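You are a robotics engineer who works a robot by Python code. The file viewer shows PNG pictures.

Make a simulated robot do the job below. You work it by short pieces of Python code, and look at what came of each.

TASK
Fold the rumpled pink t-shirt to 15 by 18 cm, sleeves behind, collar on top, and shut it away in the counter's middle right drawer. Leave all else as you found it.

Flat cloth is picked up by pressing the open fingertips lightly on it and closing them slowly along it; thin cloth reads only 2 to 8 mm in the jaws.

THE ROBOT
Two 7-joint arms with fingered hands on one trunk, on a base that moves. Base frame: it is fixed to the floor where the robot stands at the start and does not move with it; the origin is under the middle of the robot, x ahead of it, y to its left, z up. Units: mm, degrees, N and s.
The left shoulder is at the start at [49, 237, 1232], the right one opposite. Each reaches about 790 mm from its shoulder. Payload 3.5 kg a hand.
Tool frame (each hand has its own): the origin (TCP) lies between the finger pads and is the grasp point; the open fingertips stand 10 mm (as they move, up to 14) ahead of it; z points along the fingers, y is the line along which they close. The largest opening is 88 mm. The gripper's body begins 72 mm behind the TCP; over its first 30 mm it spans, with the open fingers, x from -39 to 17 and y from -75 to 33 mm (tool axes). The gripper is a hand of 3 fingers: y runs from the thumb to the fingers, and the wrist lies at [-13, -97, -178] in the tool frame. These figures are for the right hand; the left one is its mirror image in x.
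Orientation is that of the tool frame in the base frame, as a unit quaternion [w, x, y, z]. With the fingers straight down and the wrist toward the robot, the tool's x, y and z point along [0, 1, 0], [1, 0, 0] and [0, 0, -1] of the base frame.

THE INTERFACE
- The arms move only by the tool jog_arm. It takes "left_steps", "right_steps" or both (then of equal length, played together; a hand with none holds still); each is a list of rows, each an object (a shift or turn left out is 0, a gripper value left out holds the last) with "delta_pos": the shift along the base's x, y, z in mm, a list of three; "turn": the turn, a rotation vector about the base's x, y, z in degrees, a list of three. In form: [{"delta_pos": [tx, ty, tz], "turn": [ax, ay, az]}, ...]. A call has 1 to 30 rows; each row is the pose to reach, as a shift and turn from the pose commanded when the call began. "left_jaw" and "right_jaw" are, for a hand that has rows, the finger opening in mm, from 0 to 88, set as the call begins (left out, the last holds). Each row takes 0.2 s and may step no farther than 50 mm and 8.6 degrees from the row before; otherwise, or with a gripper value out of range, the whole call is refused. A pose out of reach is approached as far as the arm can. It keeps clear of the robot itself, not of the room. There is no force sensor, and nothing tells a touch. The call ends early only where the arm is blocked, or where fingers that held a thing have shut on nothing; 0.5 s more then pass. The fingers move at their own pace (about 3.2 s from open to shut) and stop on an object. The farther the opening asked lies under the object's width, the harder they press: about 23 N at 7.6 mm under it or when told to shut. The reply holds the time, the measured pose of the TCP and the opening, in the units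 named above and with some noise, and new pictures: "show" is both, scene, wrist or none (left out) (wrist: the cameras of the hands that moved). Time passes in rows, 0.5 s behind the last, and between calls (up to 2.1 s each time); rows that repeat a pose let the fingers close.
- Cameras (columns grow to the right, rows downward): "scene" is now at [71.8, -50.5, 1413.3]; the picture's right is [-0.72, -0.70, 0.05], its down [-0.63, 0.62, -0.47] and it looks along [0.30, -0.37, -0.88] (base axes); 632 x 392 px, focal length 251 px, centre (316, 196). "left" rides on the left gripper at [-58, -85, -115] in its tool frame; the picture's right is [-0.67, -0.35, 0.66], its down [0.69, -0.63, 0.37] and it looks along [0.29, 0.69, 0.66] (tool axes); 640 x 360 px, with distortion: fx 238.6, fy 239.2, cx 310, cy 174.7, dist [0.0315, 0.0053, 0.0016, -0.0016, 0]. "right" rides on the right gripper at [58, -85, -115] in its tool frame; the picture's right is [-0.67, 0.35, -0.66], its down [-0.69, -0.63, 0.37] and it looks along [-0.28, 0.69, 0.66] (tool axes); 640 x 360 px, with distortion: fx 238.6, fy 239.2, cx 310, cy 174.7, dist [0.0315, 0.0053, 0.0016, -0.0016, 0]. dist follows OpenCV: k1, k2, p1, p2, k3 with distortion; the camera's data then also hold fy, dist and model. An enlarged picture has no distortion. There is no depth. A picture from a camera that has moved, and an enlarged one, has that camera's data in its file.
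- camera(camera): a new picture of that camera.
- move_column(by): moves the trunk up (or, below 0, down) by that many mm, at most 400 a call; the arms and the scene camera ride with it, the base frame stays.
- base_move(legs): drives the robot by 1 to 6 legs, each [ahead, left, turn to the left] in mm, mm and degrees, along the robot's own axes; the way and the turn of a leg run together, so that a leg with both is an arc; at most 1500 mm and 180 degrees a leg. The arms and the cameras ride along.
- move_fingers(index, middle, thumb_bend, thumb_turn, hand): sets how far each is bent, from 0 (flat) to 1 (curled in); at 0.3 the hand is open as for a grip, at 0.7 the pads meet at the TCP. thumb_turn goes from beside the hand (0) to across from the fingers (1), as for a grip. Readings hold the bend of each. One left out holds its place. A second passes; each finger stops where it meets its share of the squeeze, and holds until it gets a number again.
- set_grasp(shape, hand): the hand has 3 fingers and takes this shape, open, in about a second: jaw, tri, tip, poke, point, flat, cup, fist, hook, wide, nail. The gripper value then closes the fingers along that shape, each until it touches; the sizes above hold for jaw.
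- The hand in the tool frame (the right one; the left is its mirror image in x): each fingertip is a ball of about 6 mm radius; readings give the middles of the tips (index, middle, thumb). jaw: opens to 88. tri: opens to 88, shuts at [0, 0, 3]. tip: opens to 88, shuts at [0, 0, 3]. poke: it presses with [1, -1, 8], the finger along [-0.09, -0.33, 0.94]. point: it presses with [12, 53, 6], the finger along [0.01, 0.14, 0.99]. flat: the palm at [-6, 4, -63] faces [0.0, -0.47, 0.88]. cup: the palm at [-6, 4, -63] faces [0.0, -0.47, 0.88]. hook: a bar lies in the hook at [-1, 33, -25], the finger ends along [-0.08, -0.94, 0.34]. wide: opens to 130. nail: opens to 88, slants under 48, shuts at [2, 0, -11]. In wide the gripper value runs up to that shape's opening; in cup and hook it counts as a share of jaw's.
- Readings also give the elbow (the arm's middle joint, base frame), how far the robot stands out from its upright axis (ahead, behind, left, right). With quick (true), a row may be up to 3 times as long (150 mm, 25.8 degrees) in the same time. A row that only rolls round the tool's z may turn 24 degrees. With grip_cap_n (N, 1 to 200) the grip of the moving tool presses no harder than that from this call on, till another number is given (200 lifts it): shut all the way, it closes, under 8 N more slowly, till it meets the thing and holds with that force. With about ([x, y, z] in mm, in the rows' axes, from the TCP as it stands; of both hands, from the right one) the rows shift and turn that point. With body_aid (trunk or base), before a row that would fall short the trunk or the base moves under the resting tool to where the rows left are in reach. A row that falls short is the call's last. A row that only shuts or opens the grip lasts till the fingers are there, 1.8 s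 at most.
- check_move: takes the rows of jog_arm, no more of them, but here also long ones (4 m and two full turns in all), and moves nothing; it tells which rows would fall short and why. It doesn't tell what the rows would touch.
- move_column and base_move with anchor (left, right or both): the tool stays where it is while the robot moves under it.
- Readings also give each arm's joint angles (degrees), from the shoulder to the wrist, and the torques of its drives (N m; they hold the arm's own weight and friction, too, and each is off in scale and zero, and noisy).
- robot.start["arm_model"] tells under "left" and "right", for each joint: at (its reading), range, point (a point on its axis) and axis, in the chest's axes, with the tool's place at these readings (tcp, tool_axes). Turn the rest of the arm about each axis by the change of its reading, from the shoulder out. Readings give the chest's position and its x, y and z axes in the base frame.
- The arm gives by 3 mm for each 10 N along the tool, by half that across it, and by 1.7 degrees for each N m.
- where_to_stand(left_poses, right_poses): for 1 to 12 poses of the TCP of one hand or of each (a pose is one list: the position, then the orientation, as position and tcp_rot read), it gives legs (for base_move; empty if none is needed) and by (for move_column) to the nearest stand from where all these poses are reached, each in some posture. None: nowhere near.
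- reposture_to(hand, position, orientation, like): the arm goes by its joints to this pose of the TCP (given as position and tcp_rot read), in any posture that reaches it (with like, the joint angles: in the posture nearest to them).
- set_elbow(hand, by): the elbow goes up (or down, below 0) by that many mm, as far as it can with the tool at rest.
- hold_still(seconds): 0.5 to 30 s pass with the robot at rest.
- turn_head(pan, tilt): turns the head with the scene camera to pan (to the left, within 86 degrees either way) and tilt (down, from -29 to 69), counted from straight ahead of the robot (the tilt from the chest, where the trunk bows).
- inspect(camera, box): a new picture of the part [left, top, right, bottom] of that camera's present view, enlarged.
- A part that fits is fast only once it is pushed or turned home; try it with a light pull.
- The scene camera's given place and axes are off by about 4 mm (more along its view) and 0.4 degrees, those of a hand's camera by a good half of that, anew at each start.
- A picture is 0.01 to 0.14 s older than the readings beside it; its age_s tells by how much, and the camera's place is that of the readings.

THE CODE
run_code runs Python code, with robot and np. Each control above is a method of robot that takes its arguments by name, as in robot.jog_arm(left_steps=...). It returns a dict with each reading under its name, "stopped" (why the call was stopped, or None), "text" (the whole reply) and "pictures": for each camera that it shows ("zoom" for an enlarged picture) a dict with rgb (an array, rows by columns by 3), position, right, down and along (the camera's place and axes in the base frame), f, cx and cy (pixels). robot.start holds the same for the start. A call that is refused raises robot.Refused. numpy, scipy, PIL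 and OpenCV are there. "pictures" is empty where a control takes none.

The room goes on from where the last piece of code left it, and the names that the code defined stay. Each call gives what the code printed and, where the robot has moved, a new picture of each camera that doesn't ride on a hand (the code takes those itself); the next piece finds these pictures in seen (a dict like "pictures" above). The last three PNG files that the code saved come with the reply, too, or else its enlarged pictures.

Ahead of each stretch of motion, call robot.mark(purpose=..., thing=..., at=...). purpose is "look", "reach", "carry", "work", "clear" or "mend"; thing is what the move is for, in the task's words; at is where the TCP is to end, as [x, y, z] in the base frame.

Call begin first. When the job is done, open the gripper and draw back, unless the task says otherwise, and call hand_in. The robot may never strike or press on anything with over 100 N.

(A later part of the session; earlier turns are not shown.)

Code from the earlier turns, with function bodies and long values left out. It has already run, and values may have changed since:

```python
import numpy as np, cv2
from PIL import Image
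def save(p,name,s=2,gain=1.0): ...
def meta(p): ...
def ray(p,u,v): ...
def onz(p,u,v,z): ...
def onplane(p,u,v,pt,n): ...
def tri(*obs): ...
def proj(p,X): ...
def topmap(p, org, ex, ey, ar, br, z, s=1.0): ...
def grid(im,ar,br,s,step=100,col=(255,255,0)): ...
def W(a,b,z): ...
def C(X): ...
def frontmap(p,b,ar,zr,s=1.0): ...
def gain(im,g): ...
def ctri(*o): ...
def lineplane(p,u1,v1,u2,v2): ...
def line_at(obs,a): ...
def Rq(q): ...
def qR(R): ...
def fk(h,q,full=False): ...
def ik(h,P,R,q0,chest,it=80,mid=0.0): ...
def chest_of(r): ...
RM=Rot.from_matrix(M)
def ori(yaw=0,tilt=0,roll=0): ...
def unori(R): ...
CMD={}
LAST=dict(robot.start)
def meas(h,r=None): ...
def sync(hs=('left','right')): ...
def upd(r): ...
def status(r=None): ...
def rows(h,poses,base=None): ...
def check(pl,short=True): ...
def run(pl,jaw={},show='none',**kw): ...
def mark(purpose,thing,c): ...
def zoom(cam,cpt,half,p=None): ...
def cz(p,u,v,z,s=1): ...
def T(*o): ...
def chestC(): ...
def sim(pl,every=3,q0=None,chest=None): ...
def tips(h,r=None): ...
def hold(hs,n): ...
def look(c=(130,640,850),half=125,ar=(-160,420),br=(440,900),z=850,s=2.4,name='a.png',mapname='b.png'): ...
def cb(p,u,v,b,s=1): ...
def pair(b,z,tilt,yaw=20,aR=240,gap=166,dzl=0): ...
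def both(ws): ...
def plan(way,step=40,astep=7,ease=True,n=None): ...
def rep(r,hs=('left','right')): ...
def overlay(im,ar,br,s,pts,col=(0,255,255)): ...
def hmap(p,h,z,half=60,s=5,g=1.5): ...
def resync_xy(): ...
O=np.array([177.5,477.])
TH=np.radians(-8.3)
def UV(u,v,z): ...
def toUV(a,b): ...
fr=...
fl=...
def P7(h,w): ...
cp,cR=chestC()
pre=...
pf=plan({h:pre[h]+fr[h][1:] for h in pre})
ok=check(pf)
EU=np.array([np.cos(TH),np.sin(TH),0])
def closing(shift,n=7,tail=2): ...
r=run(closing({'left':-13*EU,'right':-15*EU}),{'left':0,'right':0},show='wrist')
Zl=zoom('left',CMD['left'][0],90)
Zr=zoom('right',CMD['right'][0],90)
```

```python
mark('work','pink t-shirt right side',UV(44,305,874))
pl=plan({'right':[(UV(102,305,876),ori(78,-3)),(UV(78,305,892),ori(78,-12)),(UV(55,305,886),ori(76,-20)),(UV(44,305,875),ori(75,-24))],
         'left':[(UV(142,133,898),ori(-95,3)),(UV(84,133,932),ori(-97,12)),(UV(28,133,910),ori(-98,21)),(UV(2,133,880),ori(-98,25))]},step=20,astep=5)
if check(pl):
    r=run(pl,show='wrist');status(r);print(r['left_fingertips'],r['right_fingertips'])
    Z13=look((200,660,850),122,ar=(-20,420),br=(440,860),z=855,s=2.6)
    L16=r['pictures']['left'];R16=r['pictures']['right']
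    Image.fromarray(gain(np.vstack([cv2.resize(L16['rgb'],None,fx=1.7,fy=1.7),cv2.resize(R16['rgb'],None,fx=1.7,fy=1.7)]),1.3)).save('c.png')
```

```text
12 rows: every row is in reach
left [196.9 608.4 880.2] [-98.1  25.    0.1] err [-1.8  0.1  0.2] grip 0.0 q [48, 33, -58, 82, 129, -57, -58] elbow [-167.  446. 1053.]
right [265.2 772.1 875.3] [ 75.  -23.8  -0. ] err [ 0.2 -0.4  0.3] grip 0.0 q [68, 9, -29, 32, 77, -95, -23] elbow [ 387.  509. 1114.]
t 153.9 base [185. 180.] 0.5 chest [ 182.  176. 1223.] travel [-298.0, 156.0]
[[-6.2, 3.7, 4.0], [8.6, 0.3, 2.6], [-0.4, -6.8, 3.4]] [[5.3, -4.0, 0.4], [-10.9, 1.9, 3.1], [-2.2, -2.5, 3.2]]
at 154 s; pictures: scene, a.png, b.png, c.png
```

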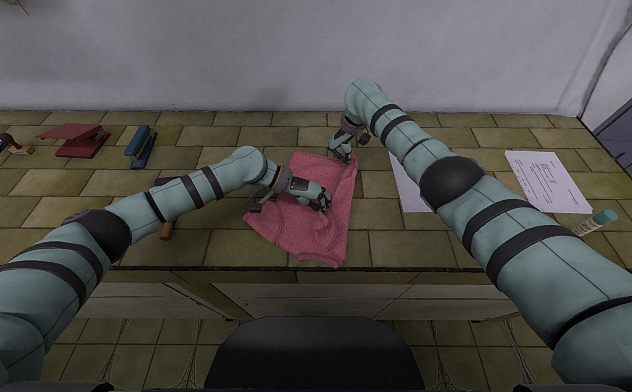

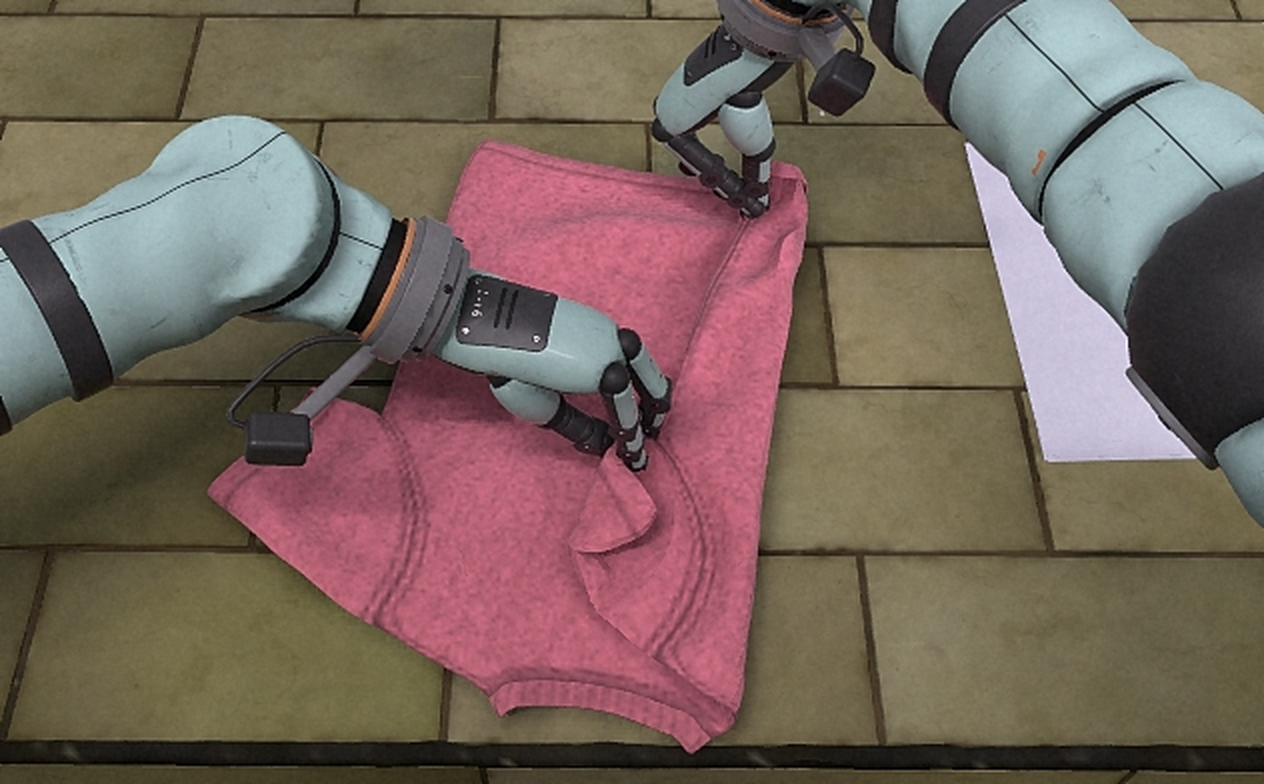

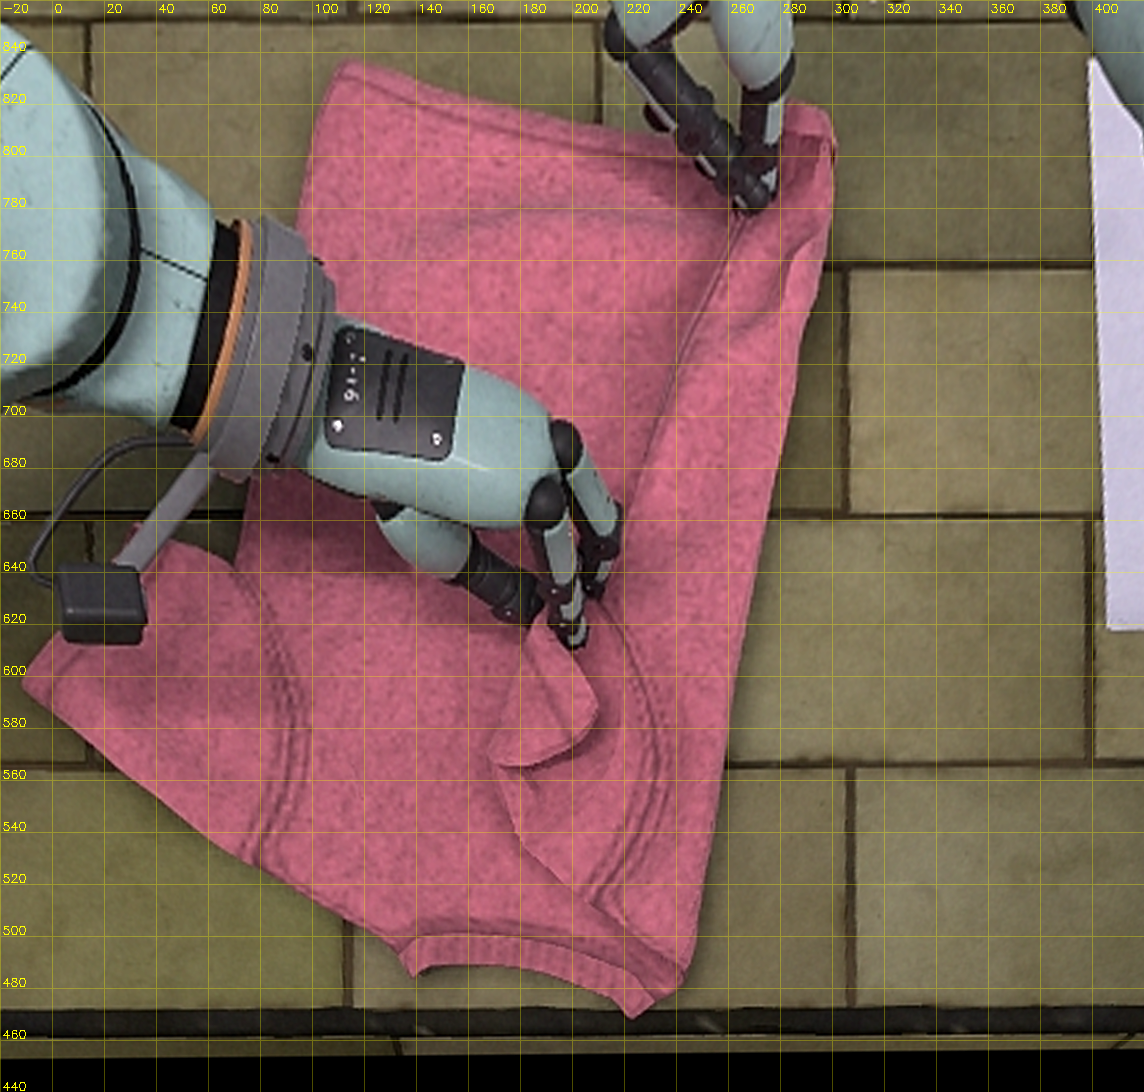

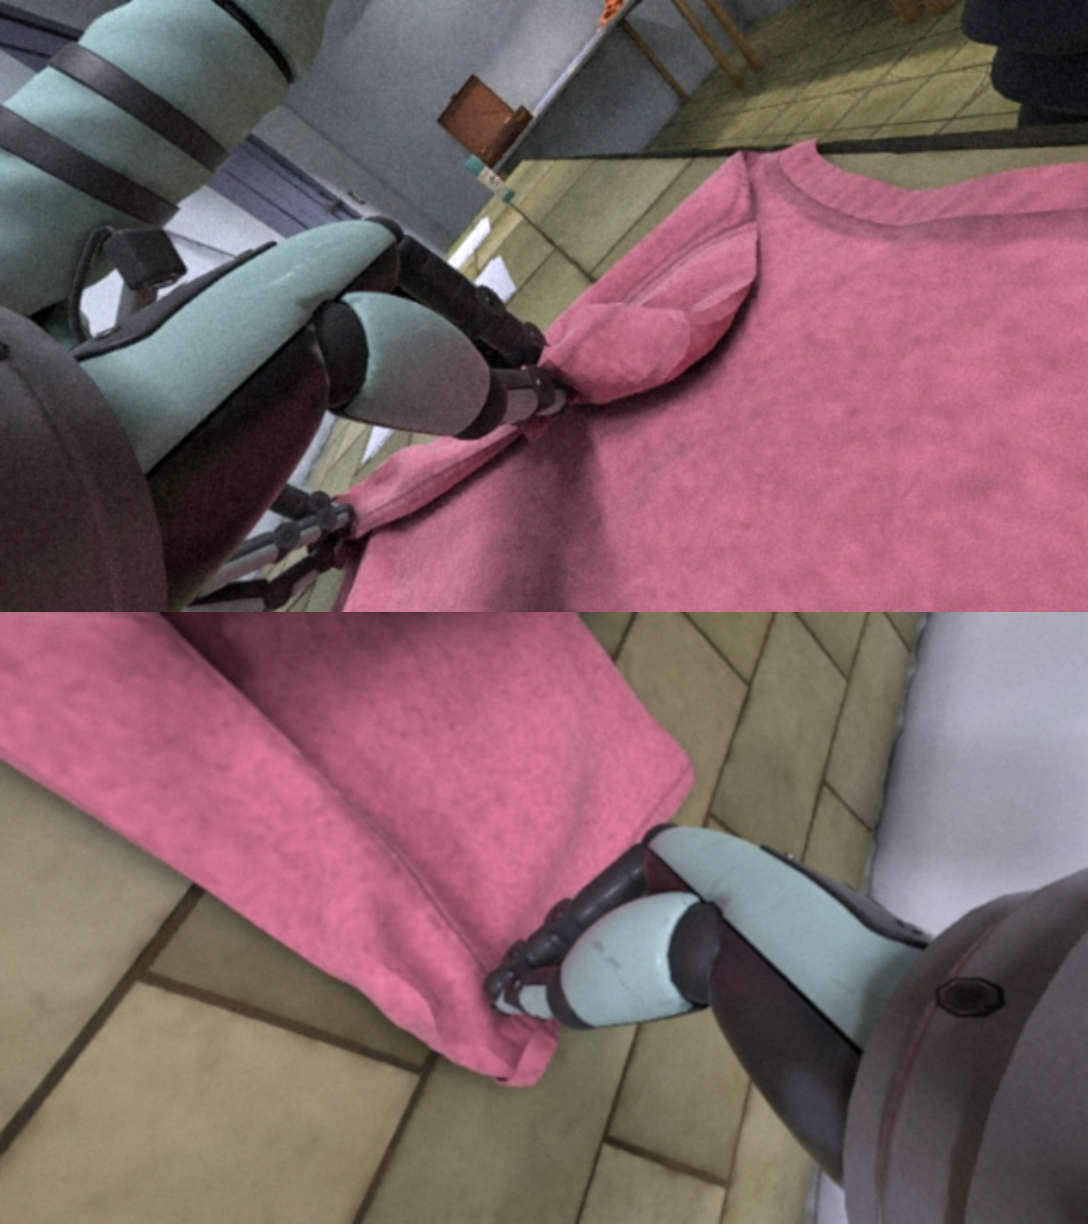

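```python
r=run(plan({'left':[(UV(10,133,874),ori(-98,25))],'right':[(UV(43,305,871),ori(75,-24))]},step=5))
mark('clear','pink t-shirt right side',UV(44,305,930))
r=run(hold(['left','right'],1),{'left':28,'right':28})
r=run(plan({'left':[(UV(4,133,905),ori(-96,20)),(np.r_[60,690,965],ori(-78,8))],'right':[(UV(42,305,905),ori(74,-18)),(np.r_[330,700,975],ori(70,-4))]},step=[16,36]));status(r)
Z14=look((200,660,850),122,ar=(-20,420),br=(440,860),z=855,s=2.6)
Za=zoom('scene',(250,740,855),60);save(Za,'c.png',2,1.7)
```

```text
left [ 59.5 690.4 964.8] [-78.1   8.2   0. ] err [-0.5  0.4 -0.2] grip 28.5 q [63, 55, -63, 90, 124, -56, -31] elbow [-244.  455. 1166.]
right [330.4 698.7 976. ] [70.2 -3.9  0.1] err [ 0.4 -1.3  1. ] grip 27.0 q [44, 30, -16, 90, 100, -112, 2] elbow [ 531.  443. 1044.]
t 159.5 base [185. 180.] 0.5 chest [ 182.  176. 1223.] travel [-298.0, 156.0]
at 160 s; pictures: scene, a.png, b.png, c.png
```

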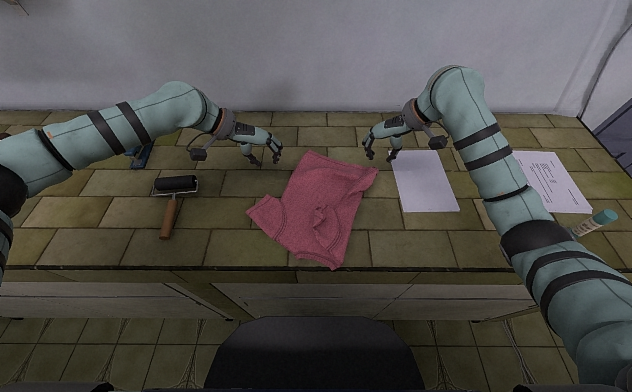

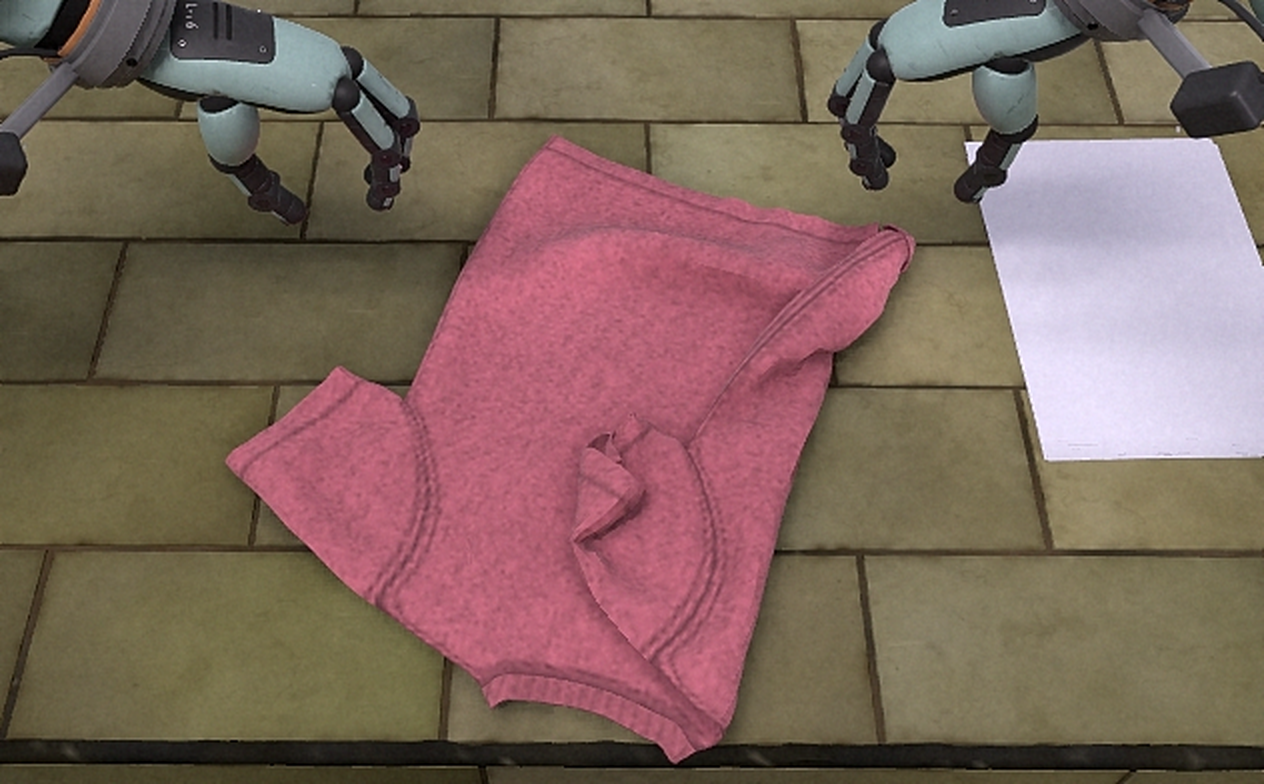

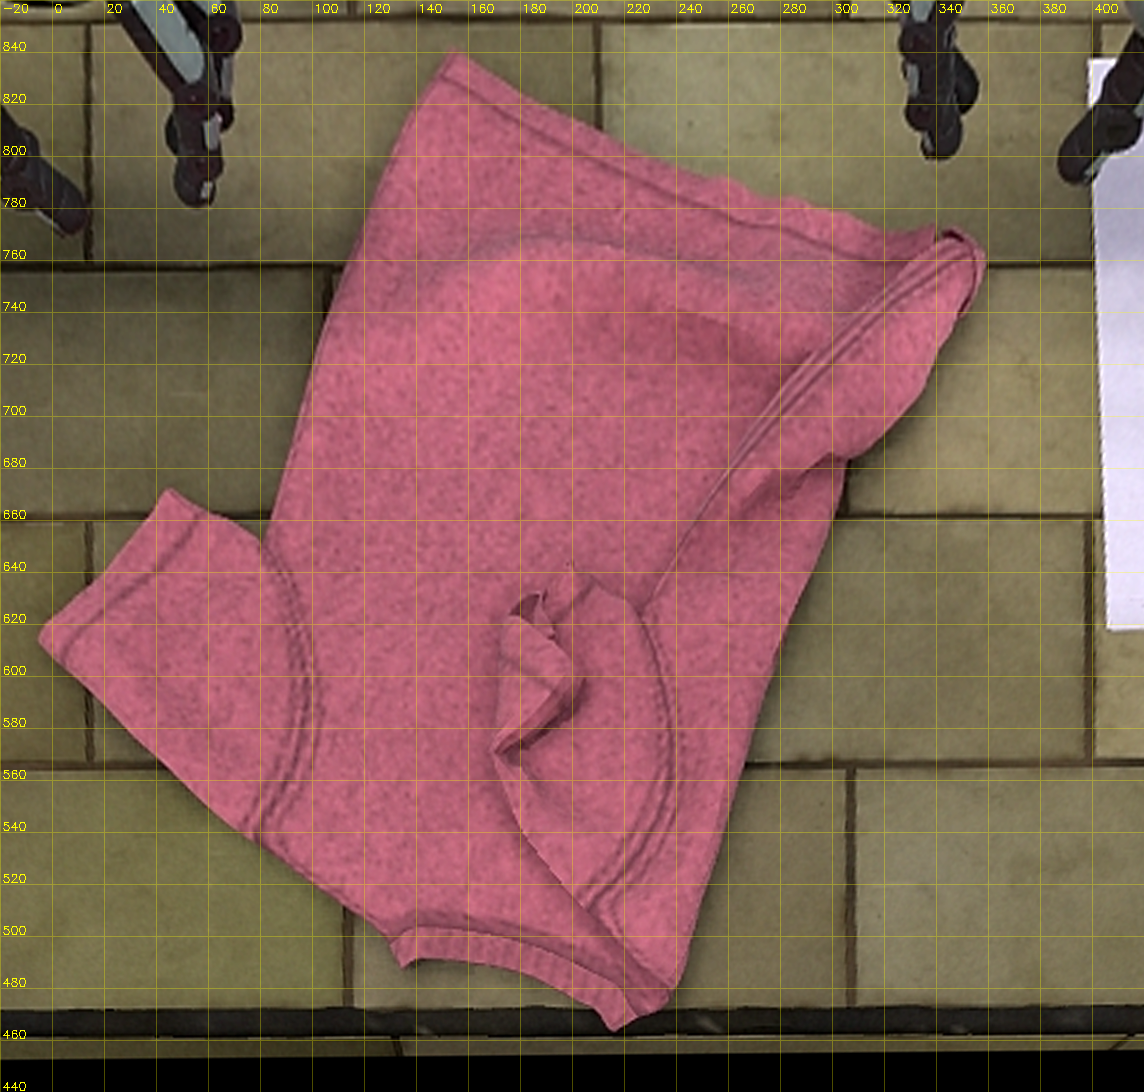

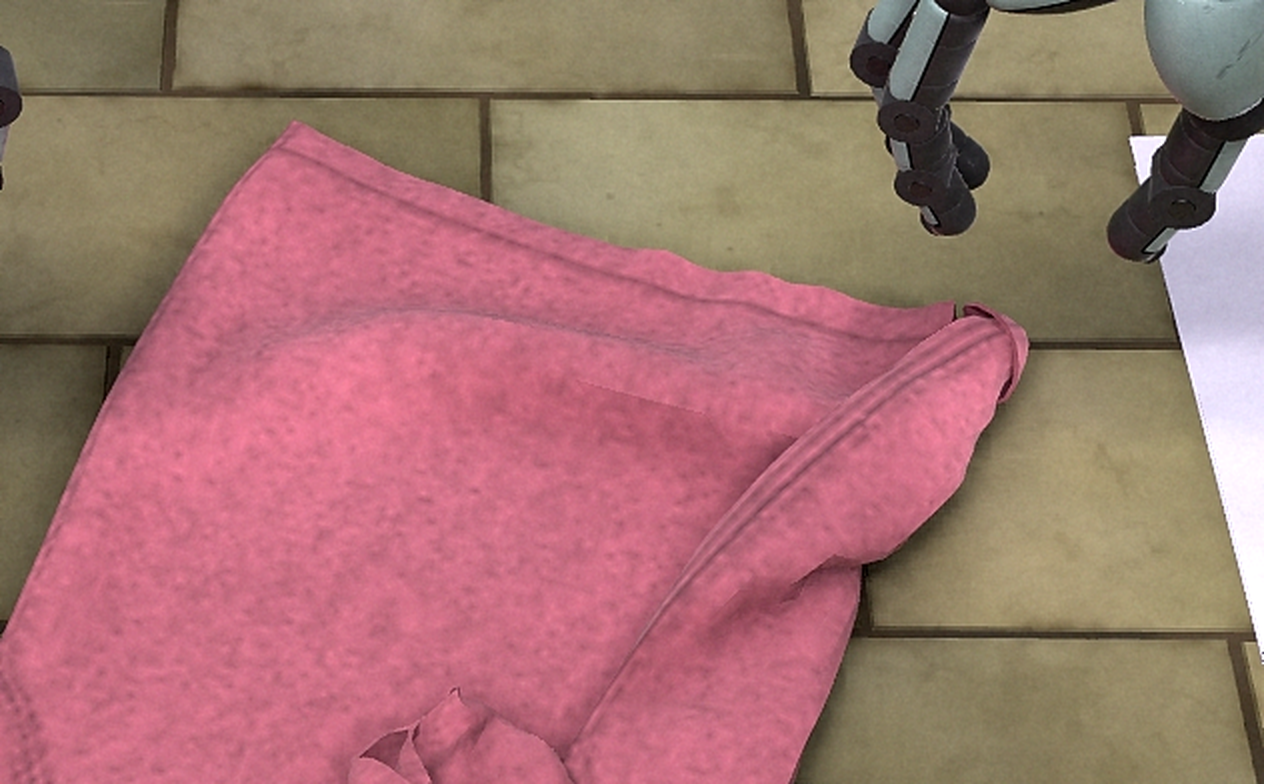

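```python
Zr=zoom('right',(325,735,860),100);save(Zr,'a.png',2,1.6)
Zl=zoom('left',(300,730,860),70);save(Zl,'b.png',2,1.9)
Zb=zoom('scene',(320,725,860),53);save(Zb,'c.png',2.4,1.7)
```

```text
at 160 s; pictures: a.png, b.png, c.png
```

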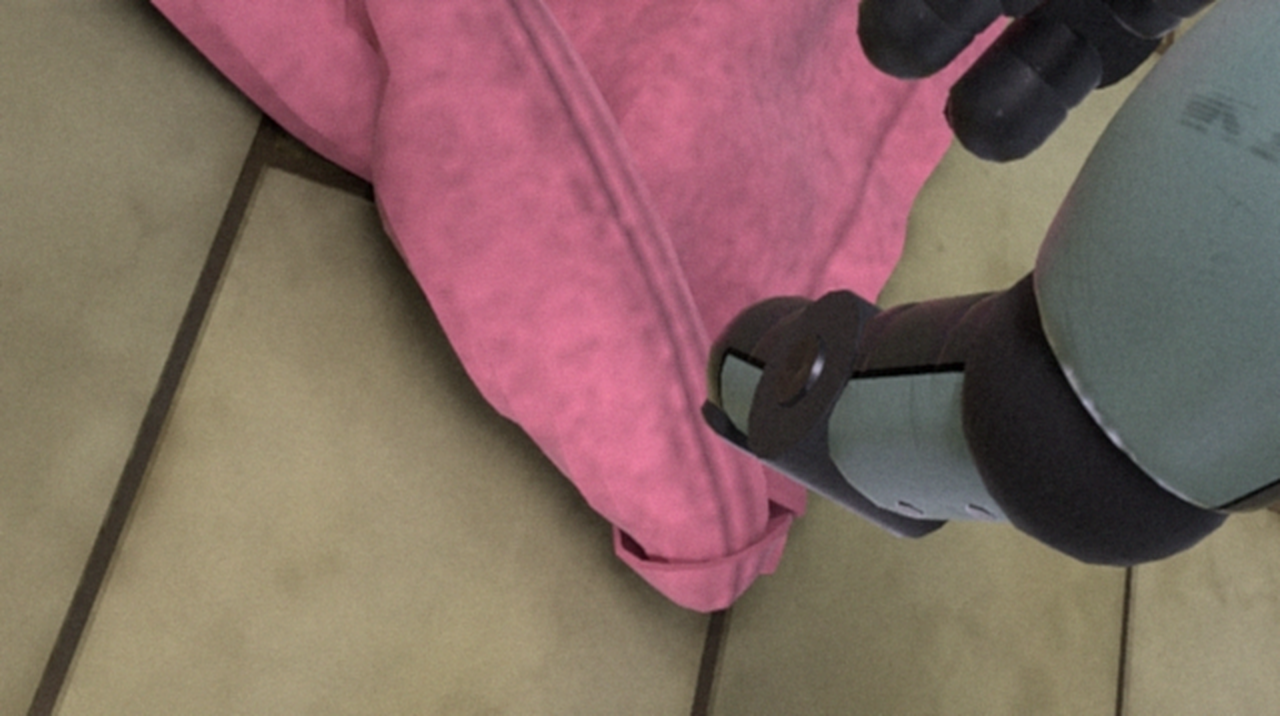

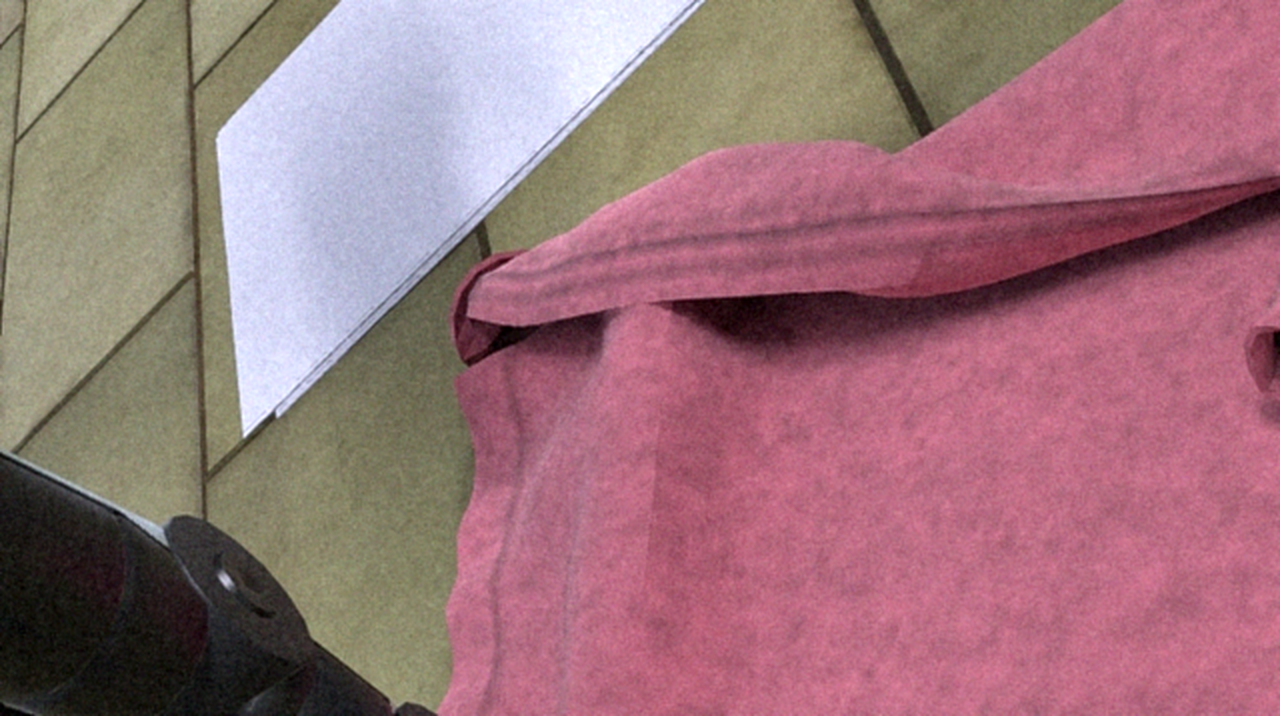

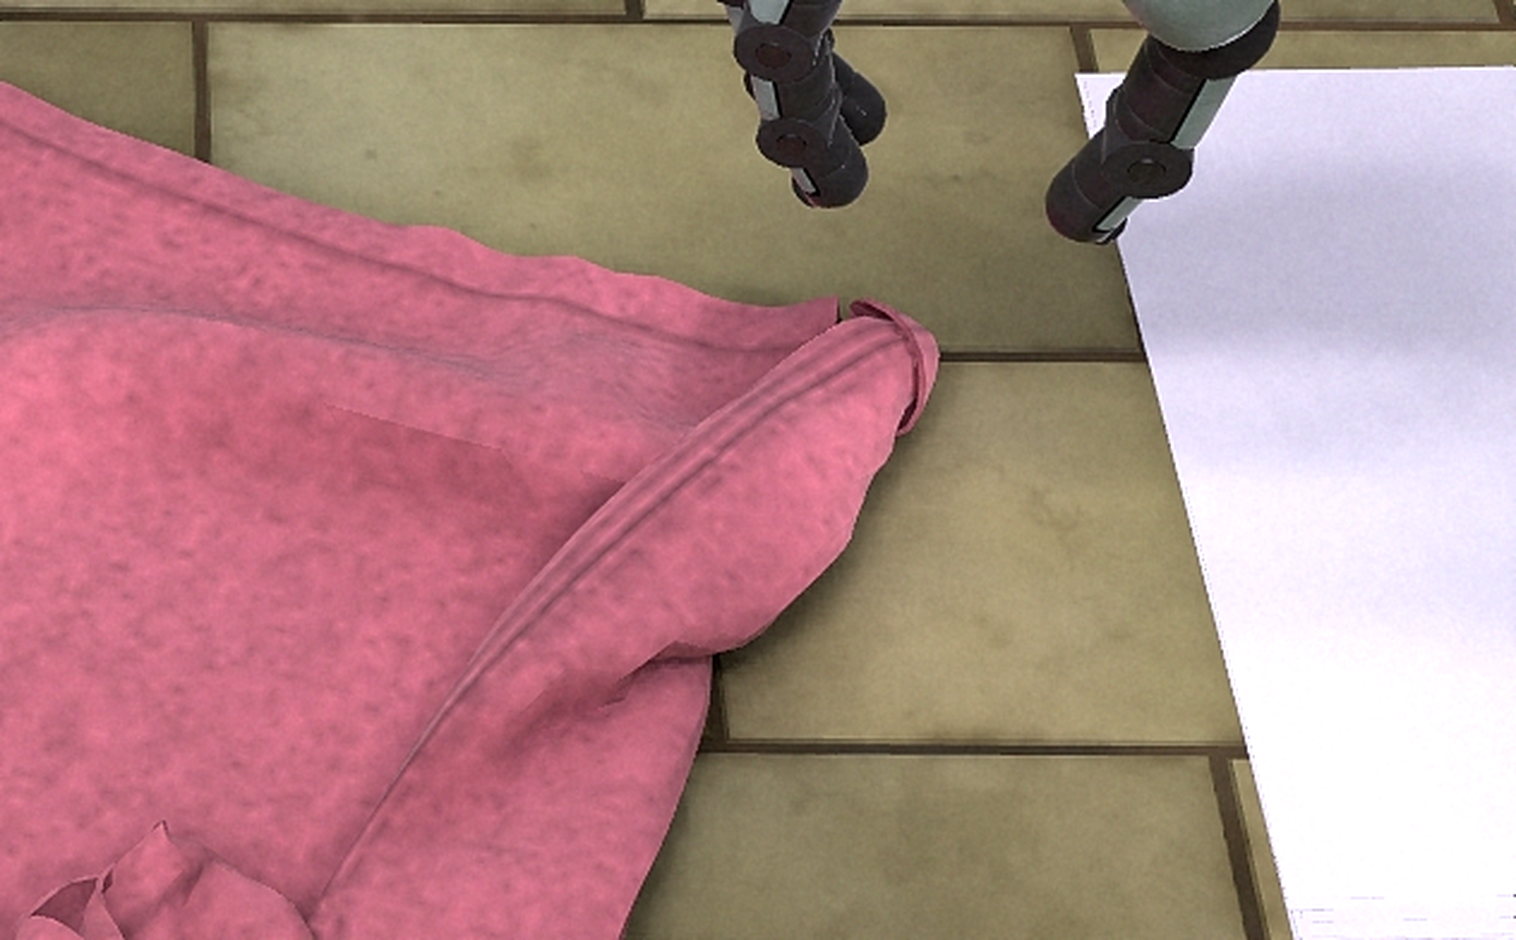

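```python
def rot2(p,c,deg,t=(0,0)):
    a=np.radians(deg);d=np.array(p[:2])-c;return c+np.array([d[0]*np.cos(a)-d[1]*np.sin(a),d[0]*np.sin(a)+d[1]*np.cos(a)])+np.array(t)
cc=np.array([195,630.]);pR=np.array([276,767.]);pL=np.array([115,545.]);ev=np.array([0.242,0.970])
def smooth(f,g): 
    t=np.array([-25,-12])*f
    return (np.r_[rot2(pL,cc,16*f,t),854.3],ori(-60+16*f)),(np.r_[rot2(pR+ev*23*g,cc,16*f,t),854.3],ori(8+16*f))
pre={'left':[((110,560,895),ori(-62)),((115,545,868),ori(-60)),((115,545,854.3),ori(-60))],'right':[((282,760,900),ori(15)),((276,767,868),ori(8)),((276,767,854.3),ori(8))]}
sm=both([smooth(0.08,0.6),smooth(0.3,1),smooth(0.65,1),smooth(1,1)])
ok=check(plan({h:pre[h]+sm[h] for h in pre}))
if ok:
    mark('mend','pink t-shirt hem',[276,767,854])
    r=run(plan(pre,step=[30,14,7]),{'left':0,'right':0},show='wrist');rep(r)
    Z15=look((200,660,850),122,ar=(-20,420),br=(440,860),z=855,s=2.6,mapname=None)
    save(r['pictures']['right'],'c.png',1.6,1.3)
```

```text
13 rows: every row is in reach
left cmdz 854.3 err [-0.6  0.   0.9] w 0.0 tipz [853.5 852.1 854.8] tq [9.41, 3.56, 3.15, 2.38, 0.06, 0.23, 0.1]
right cmdz 854.3 err [ 0.4 -1.1  1.2] w 0.0 tipz [854.9 853.7 855. ] tq [11.88, 1.62, 2.72, 2.73, -0.22, -0.03, 0.07]
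at 164 s; pictures: scene, a.png, c.png
```

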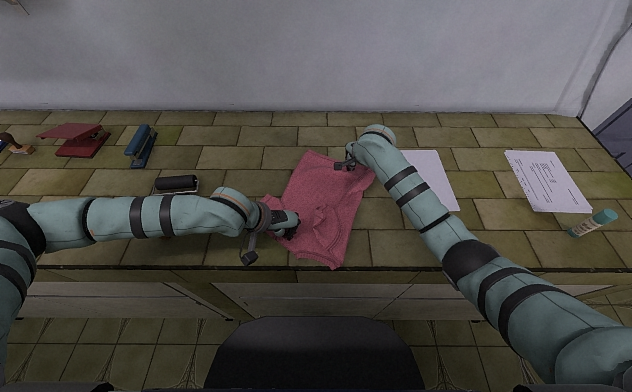

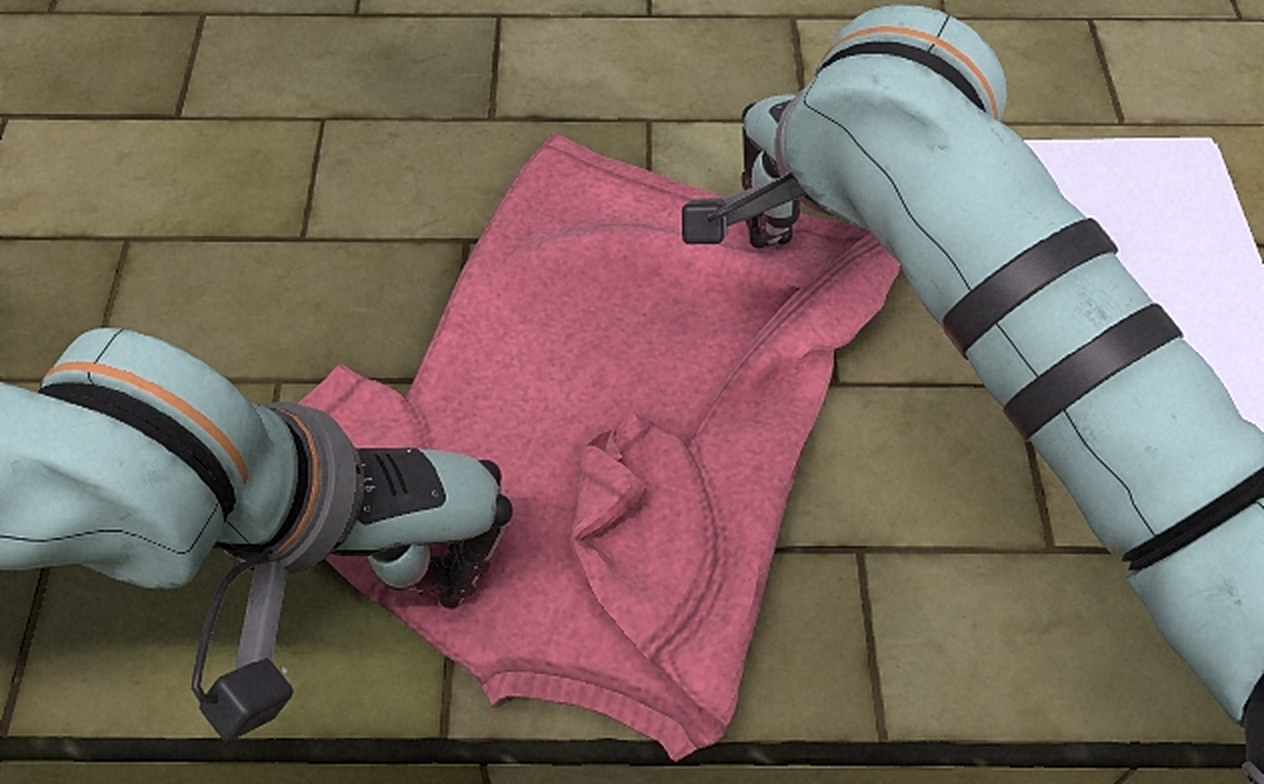

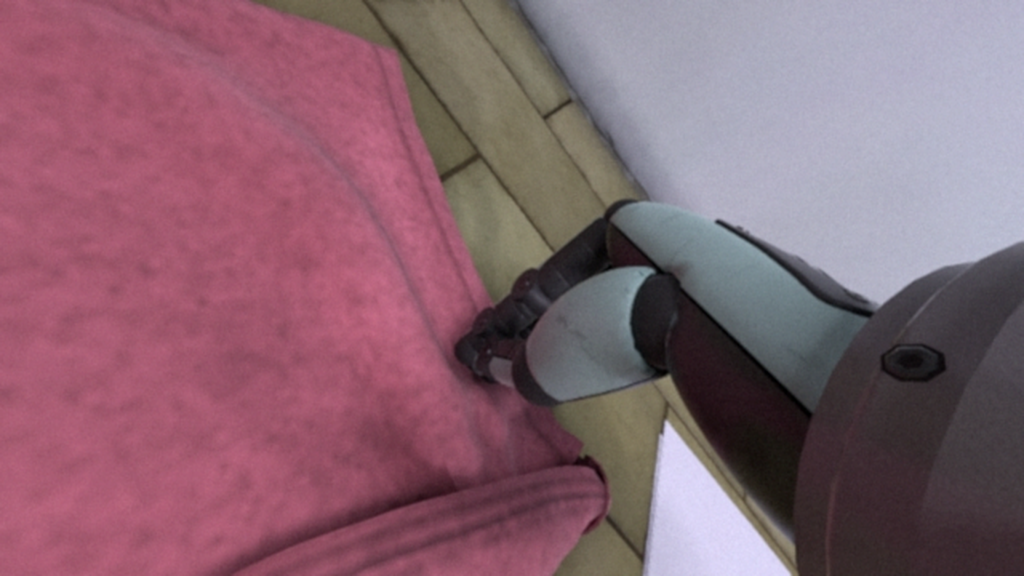

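```python
sm={h:[(np.r_[CMD[h][0][:2],853.0],CMD[h][1])]+[(np.r_[p[:2],853.0],R) for p,R in sm[h]] for h in sm}
mark('work','pink t-shirt',sm['right'][-1][0])
r=run(plan(sm,step=[2,7,8,10,10],astep=3),show='wrist');rep(r);status(r)
Z15=look((200,660,850),122,ar=(-20,420),br=(440,860),z=855,s=2.6)
save(r['pictures']['right'],'c.png',1.6,1.3)
```

```text
left cmdz 853.0 err [-0.   0.   1.9] w 0.0 tipz [853.2 851.8 854.5] tq [6.42, 3.88, 0.87, 2.46, 0.4, 0.04, 0.17]
right cmdz 853.0 err [ 1.5 -0.3  2.1] w 0.0 tipz [854.5 853.3 854.6] tq [13.06, 0.85, 2.55, 2.51, -0.07, 0.03, 0.14]
left [116.5 514.3 854.9] [-44.4   0.4   0.2] err [-0.   0.   1.9] grip 0.0 q [41, 48, -71, 127, 42, -71, 66] elbow [-242.  397. 1060.]
right [210.8 794.7 855.1] [24.1  0.  -0.2] err [ 1.5 -0.3  2.1] grip 0.0 q [52, 10, -33, 58, 44, -67, 33] elbow [ 417.  468. 1041.]
t 167.5 base [185. 180.] 0.5 chest [ 182.  174. 1223.] travel [-298.0, 156.0]
at 167 s; pictures: scene, a.png, b.png, c.png
```

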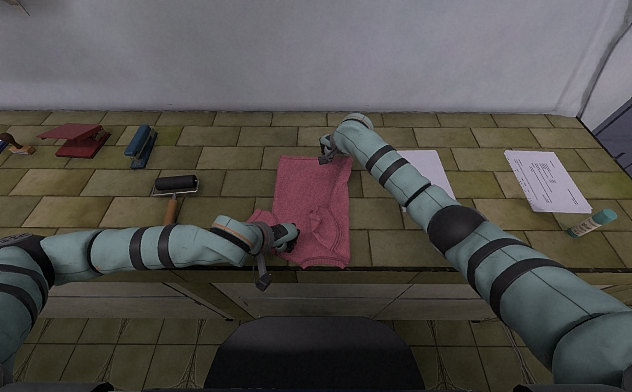

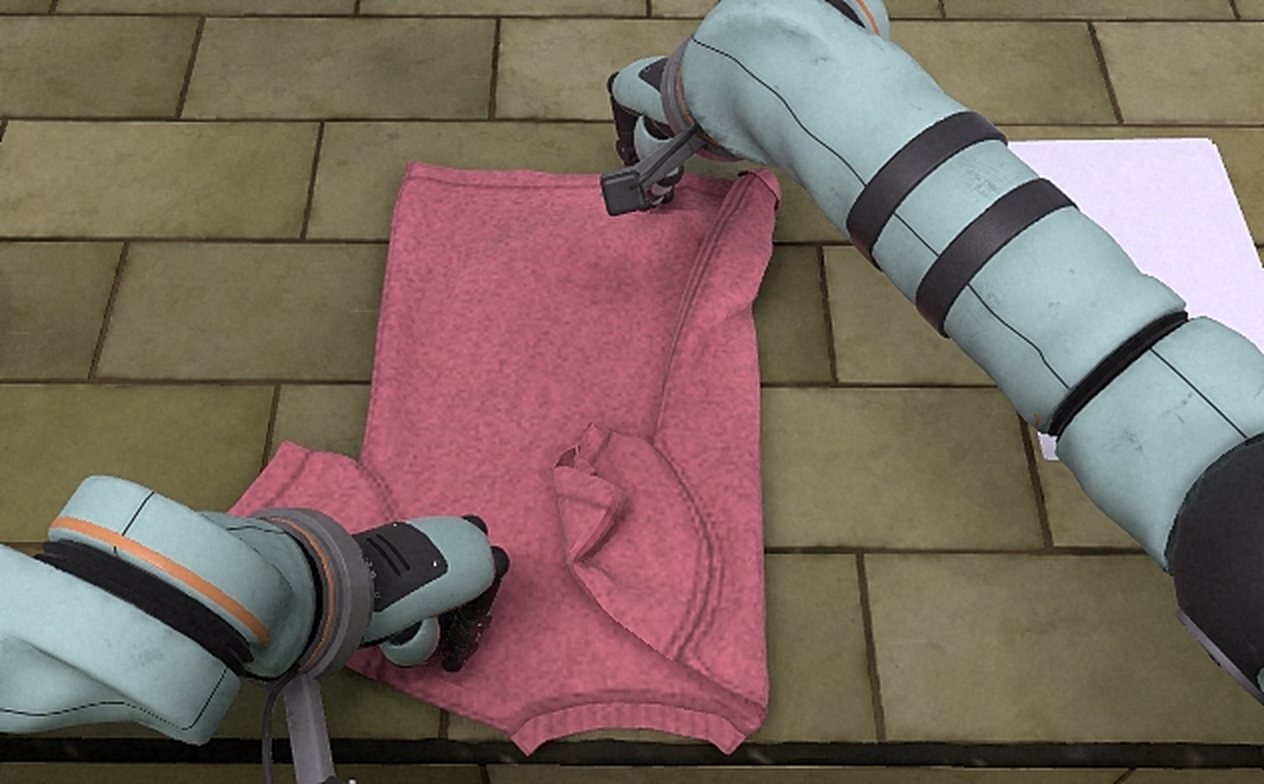

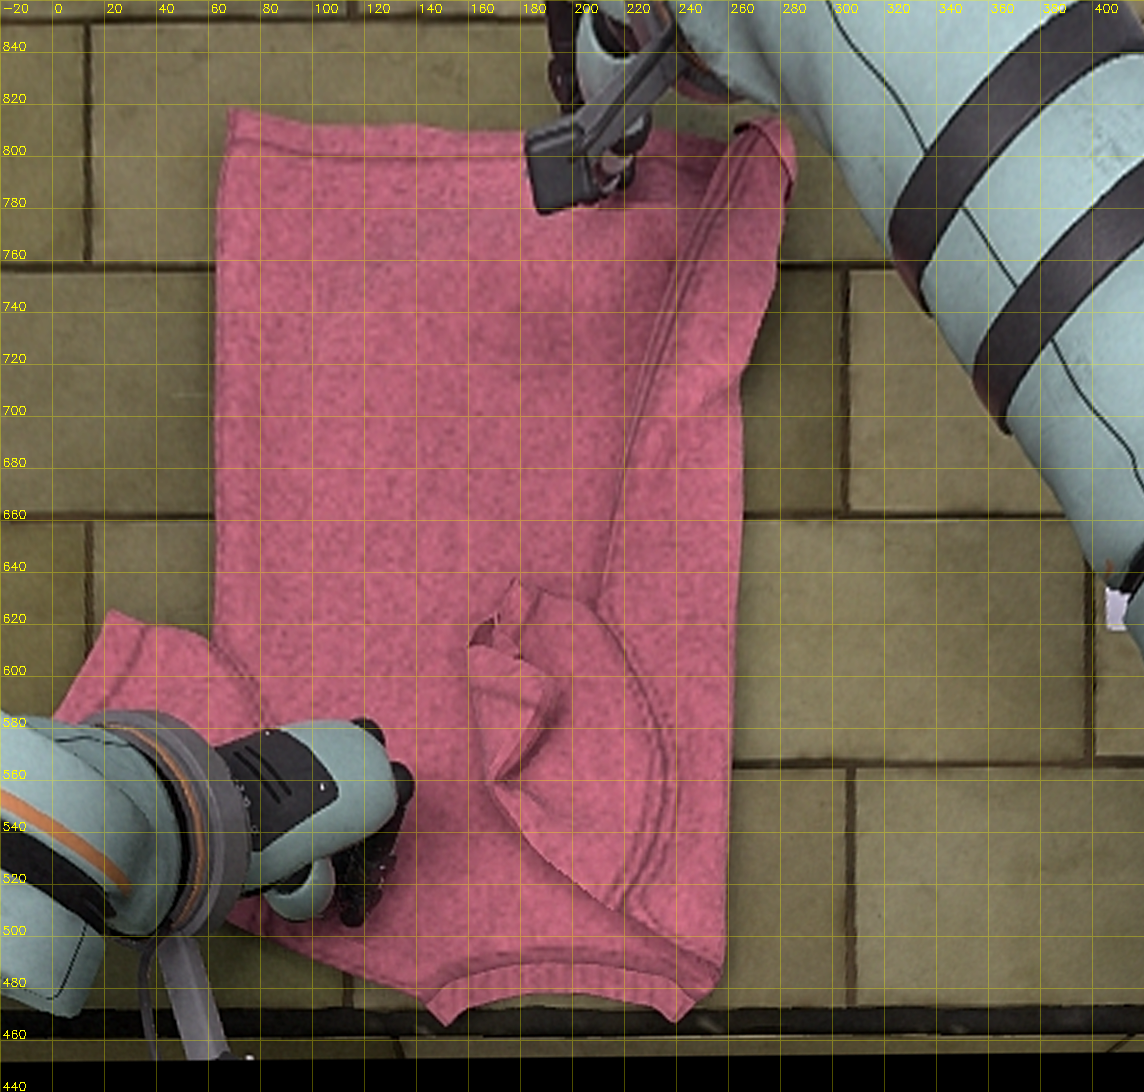

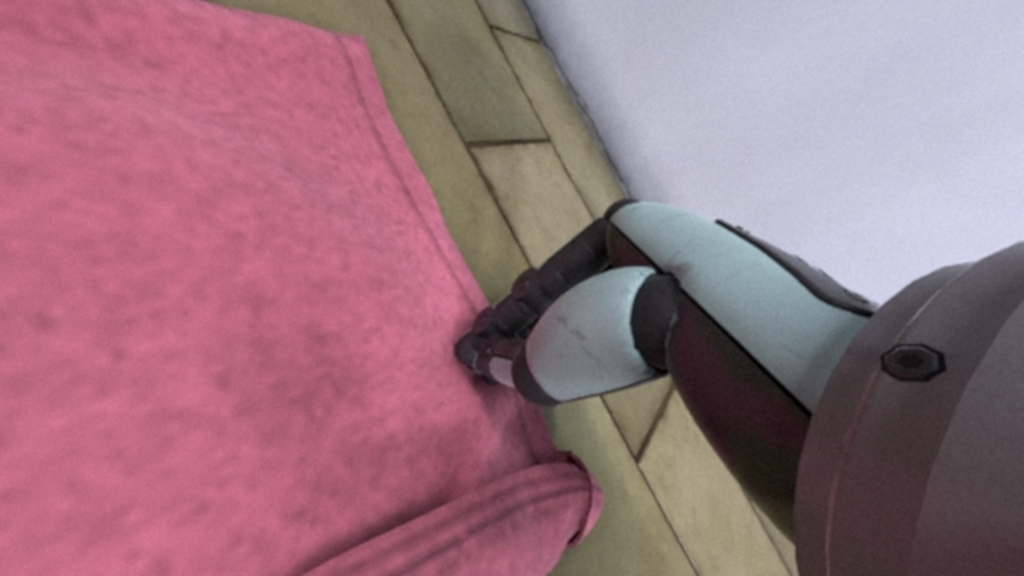

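```python
O=np.array([195.,466.]);TH=0.0;EU=np.array([1.,0,0]);EV=np.array([0,1.,0])
mark('reach','pink t-shirt flap',[260,788,868])
pl=plan({'left':[((117,515,880),ori(-46)),((135,560,915),ori(-70))],'right':[((212,795,880),ori(28)),((259,786,905),ori(58))]},step=[14,20])
if check(pl):
    r=run(plan({'left':[((116.5,514.3,866),ori(-44))],'right':[((209.5,795,866),ori(24))]},step=14,ease=False))
    pl=plan({'left':[((122,525,895),ori(-52)),((135,560,915),ori(-70))],'right':[((222,793,893),ori(36)),((259,786,905),ori(58))]},step=[16,20])
    r=run(pl,{'left':30,'right':32},show='wrist');status(r)
    Za=zoom('scene',(215,690,860),75);save(Za,'a.png',2.4,1.7)
    Zl=zoom('left',(178,590,865),90);save(Zl,'b.png',2,1.8)
    Zr=zoom('right',(258,785,862),95);save(Zr,'c.png',2,1.5)
```

```text
8 rows: every row is in reach
left [134.9 560.3 915.7] [-70.    0.1  -0.1] err [-0.1  0.3  0.7] grip 29.3 q [60, 51, -73, 119, 75, -55, 27] elbow [-233.  455. 1139.]
right [259.5 786.1 905.6] [58.2  0.1 -0.1] err [0.5 0.1 0.6] grip 31.9 q [54, 20, -27, 61, 81, -79, -11] elbow [ 465.  480. 1064.]
t 170.2 base [185. 180.] 0.5 chest [ 182.  176. 1223.] travel [-298.0, 156.0]
at 170 s; pictures: scene, a.png, b.png, c.png
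```

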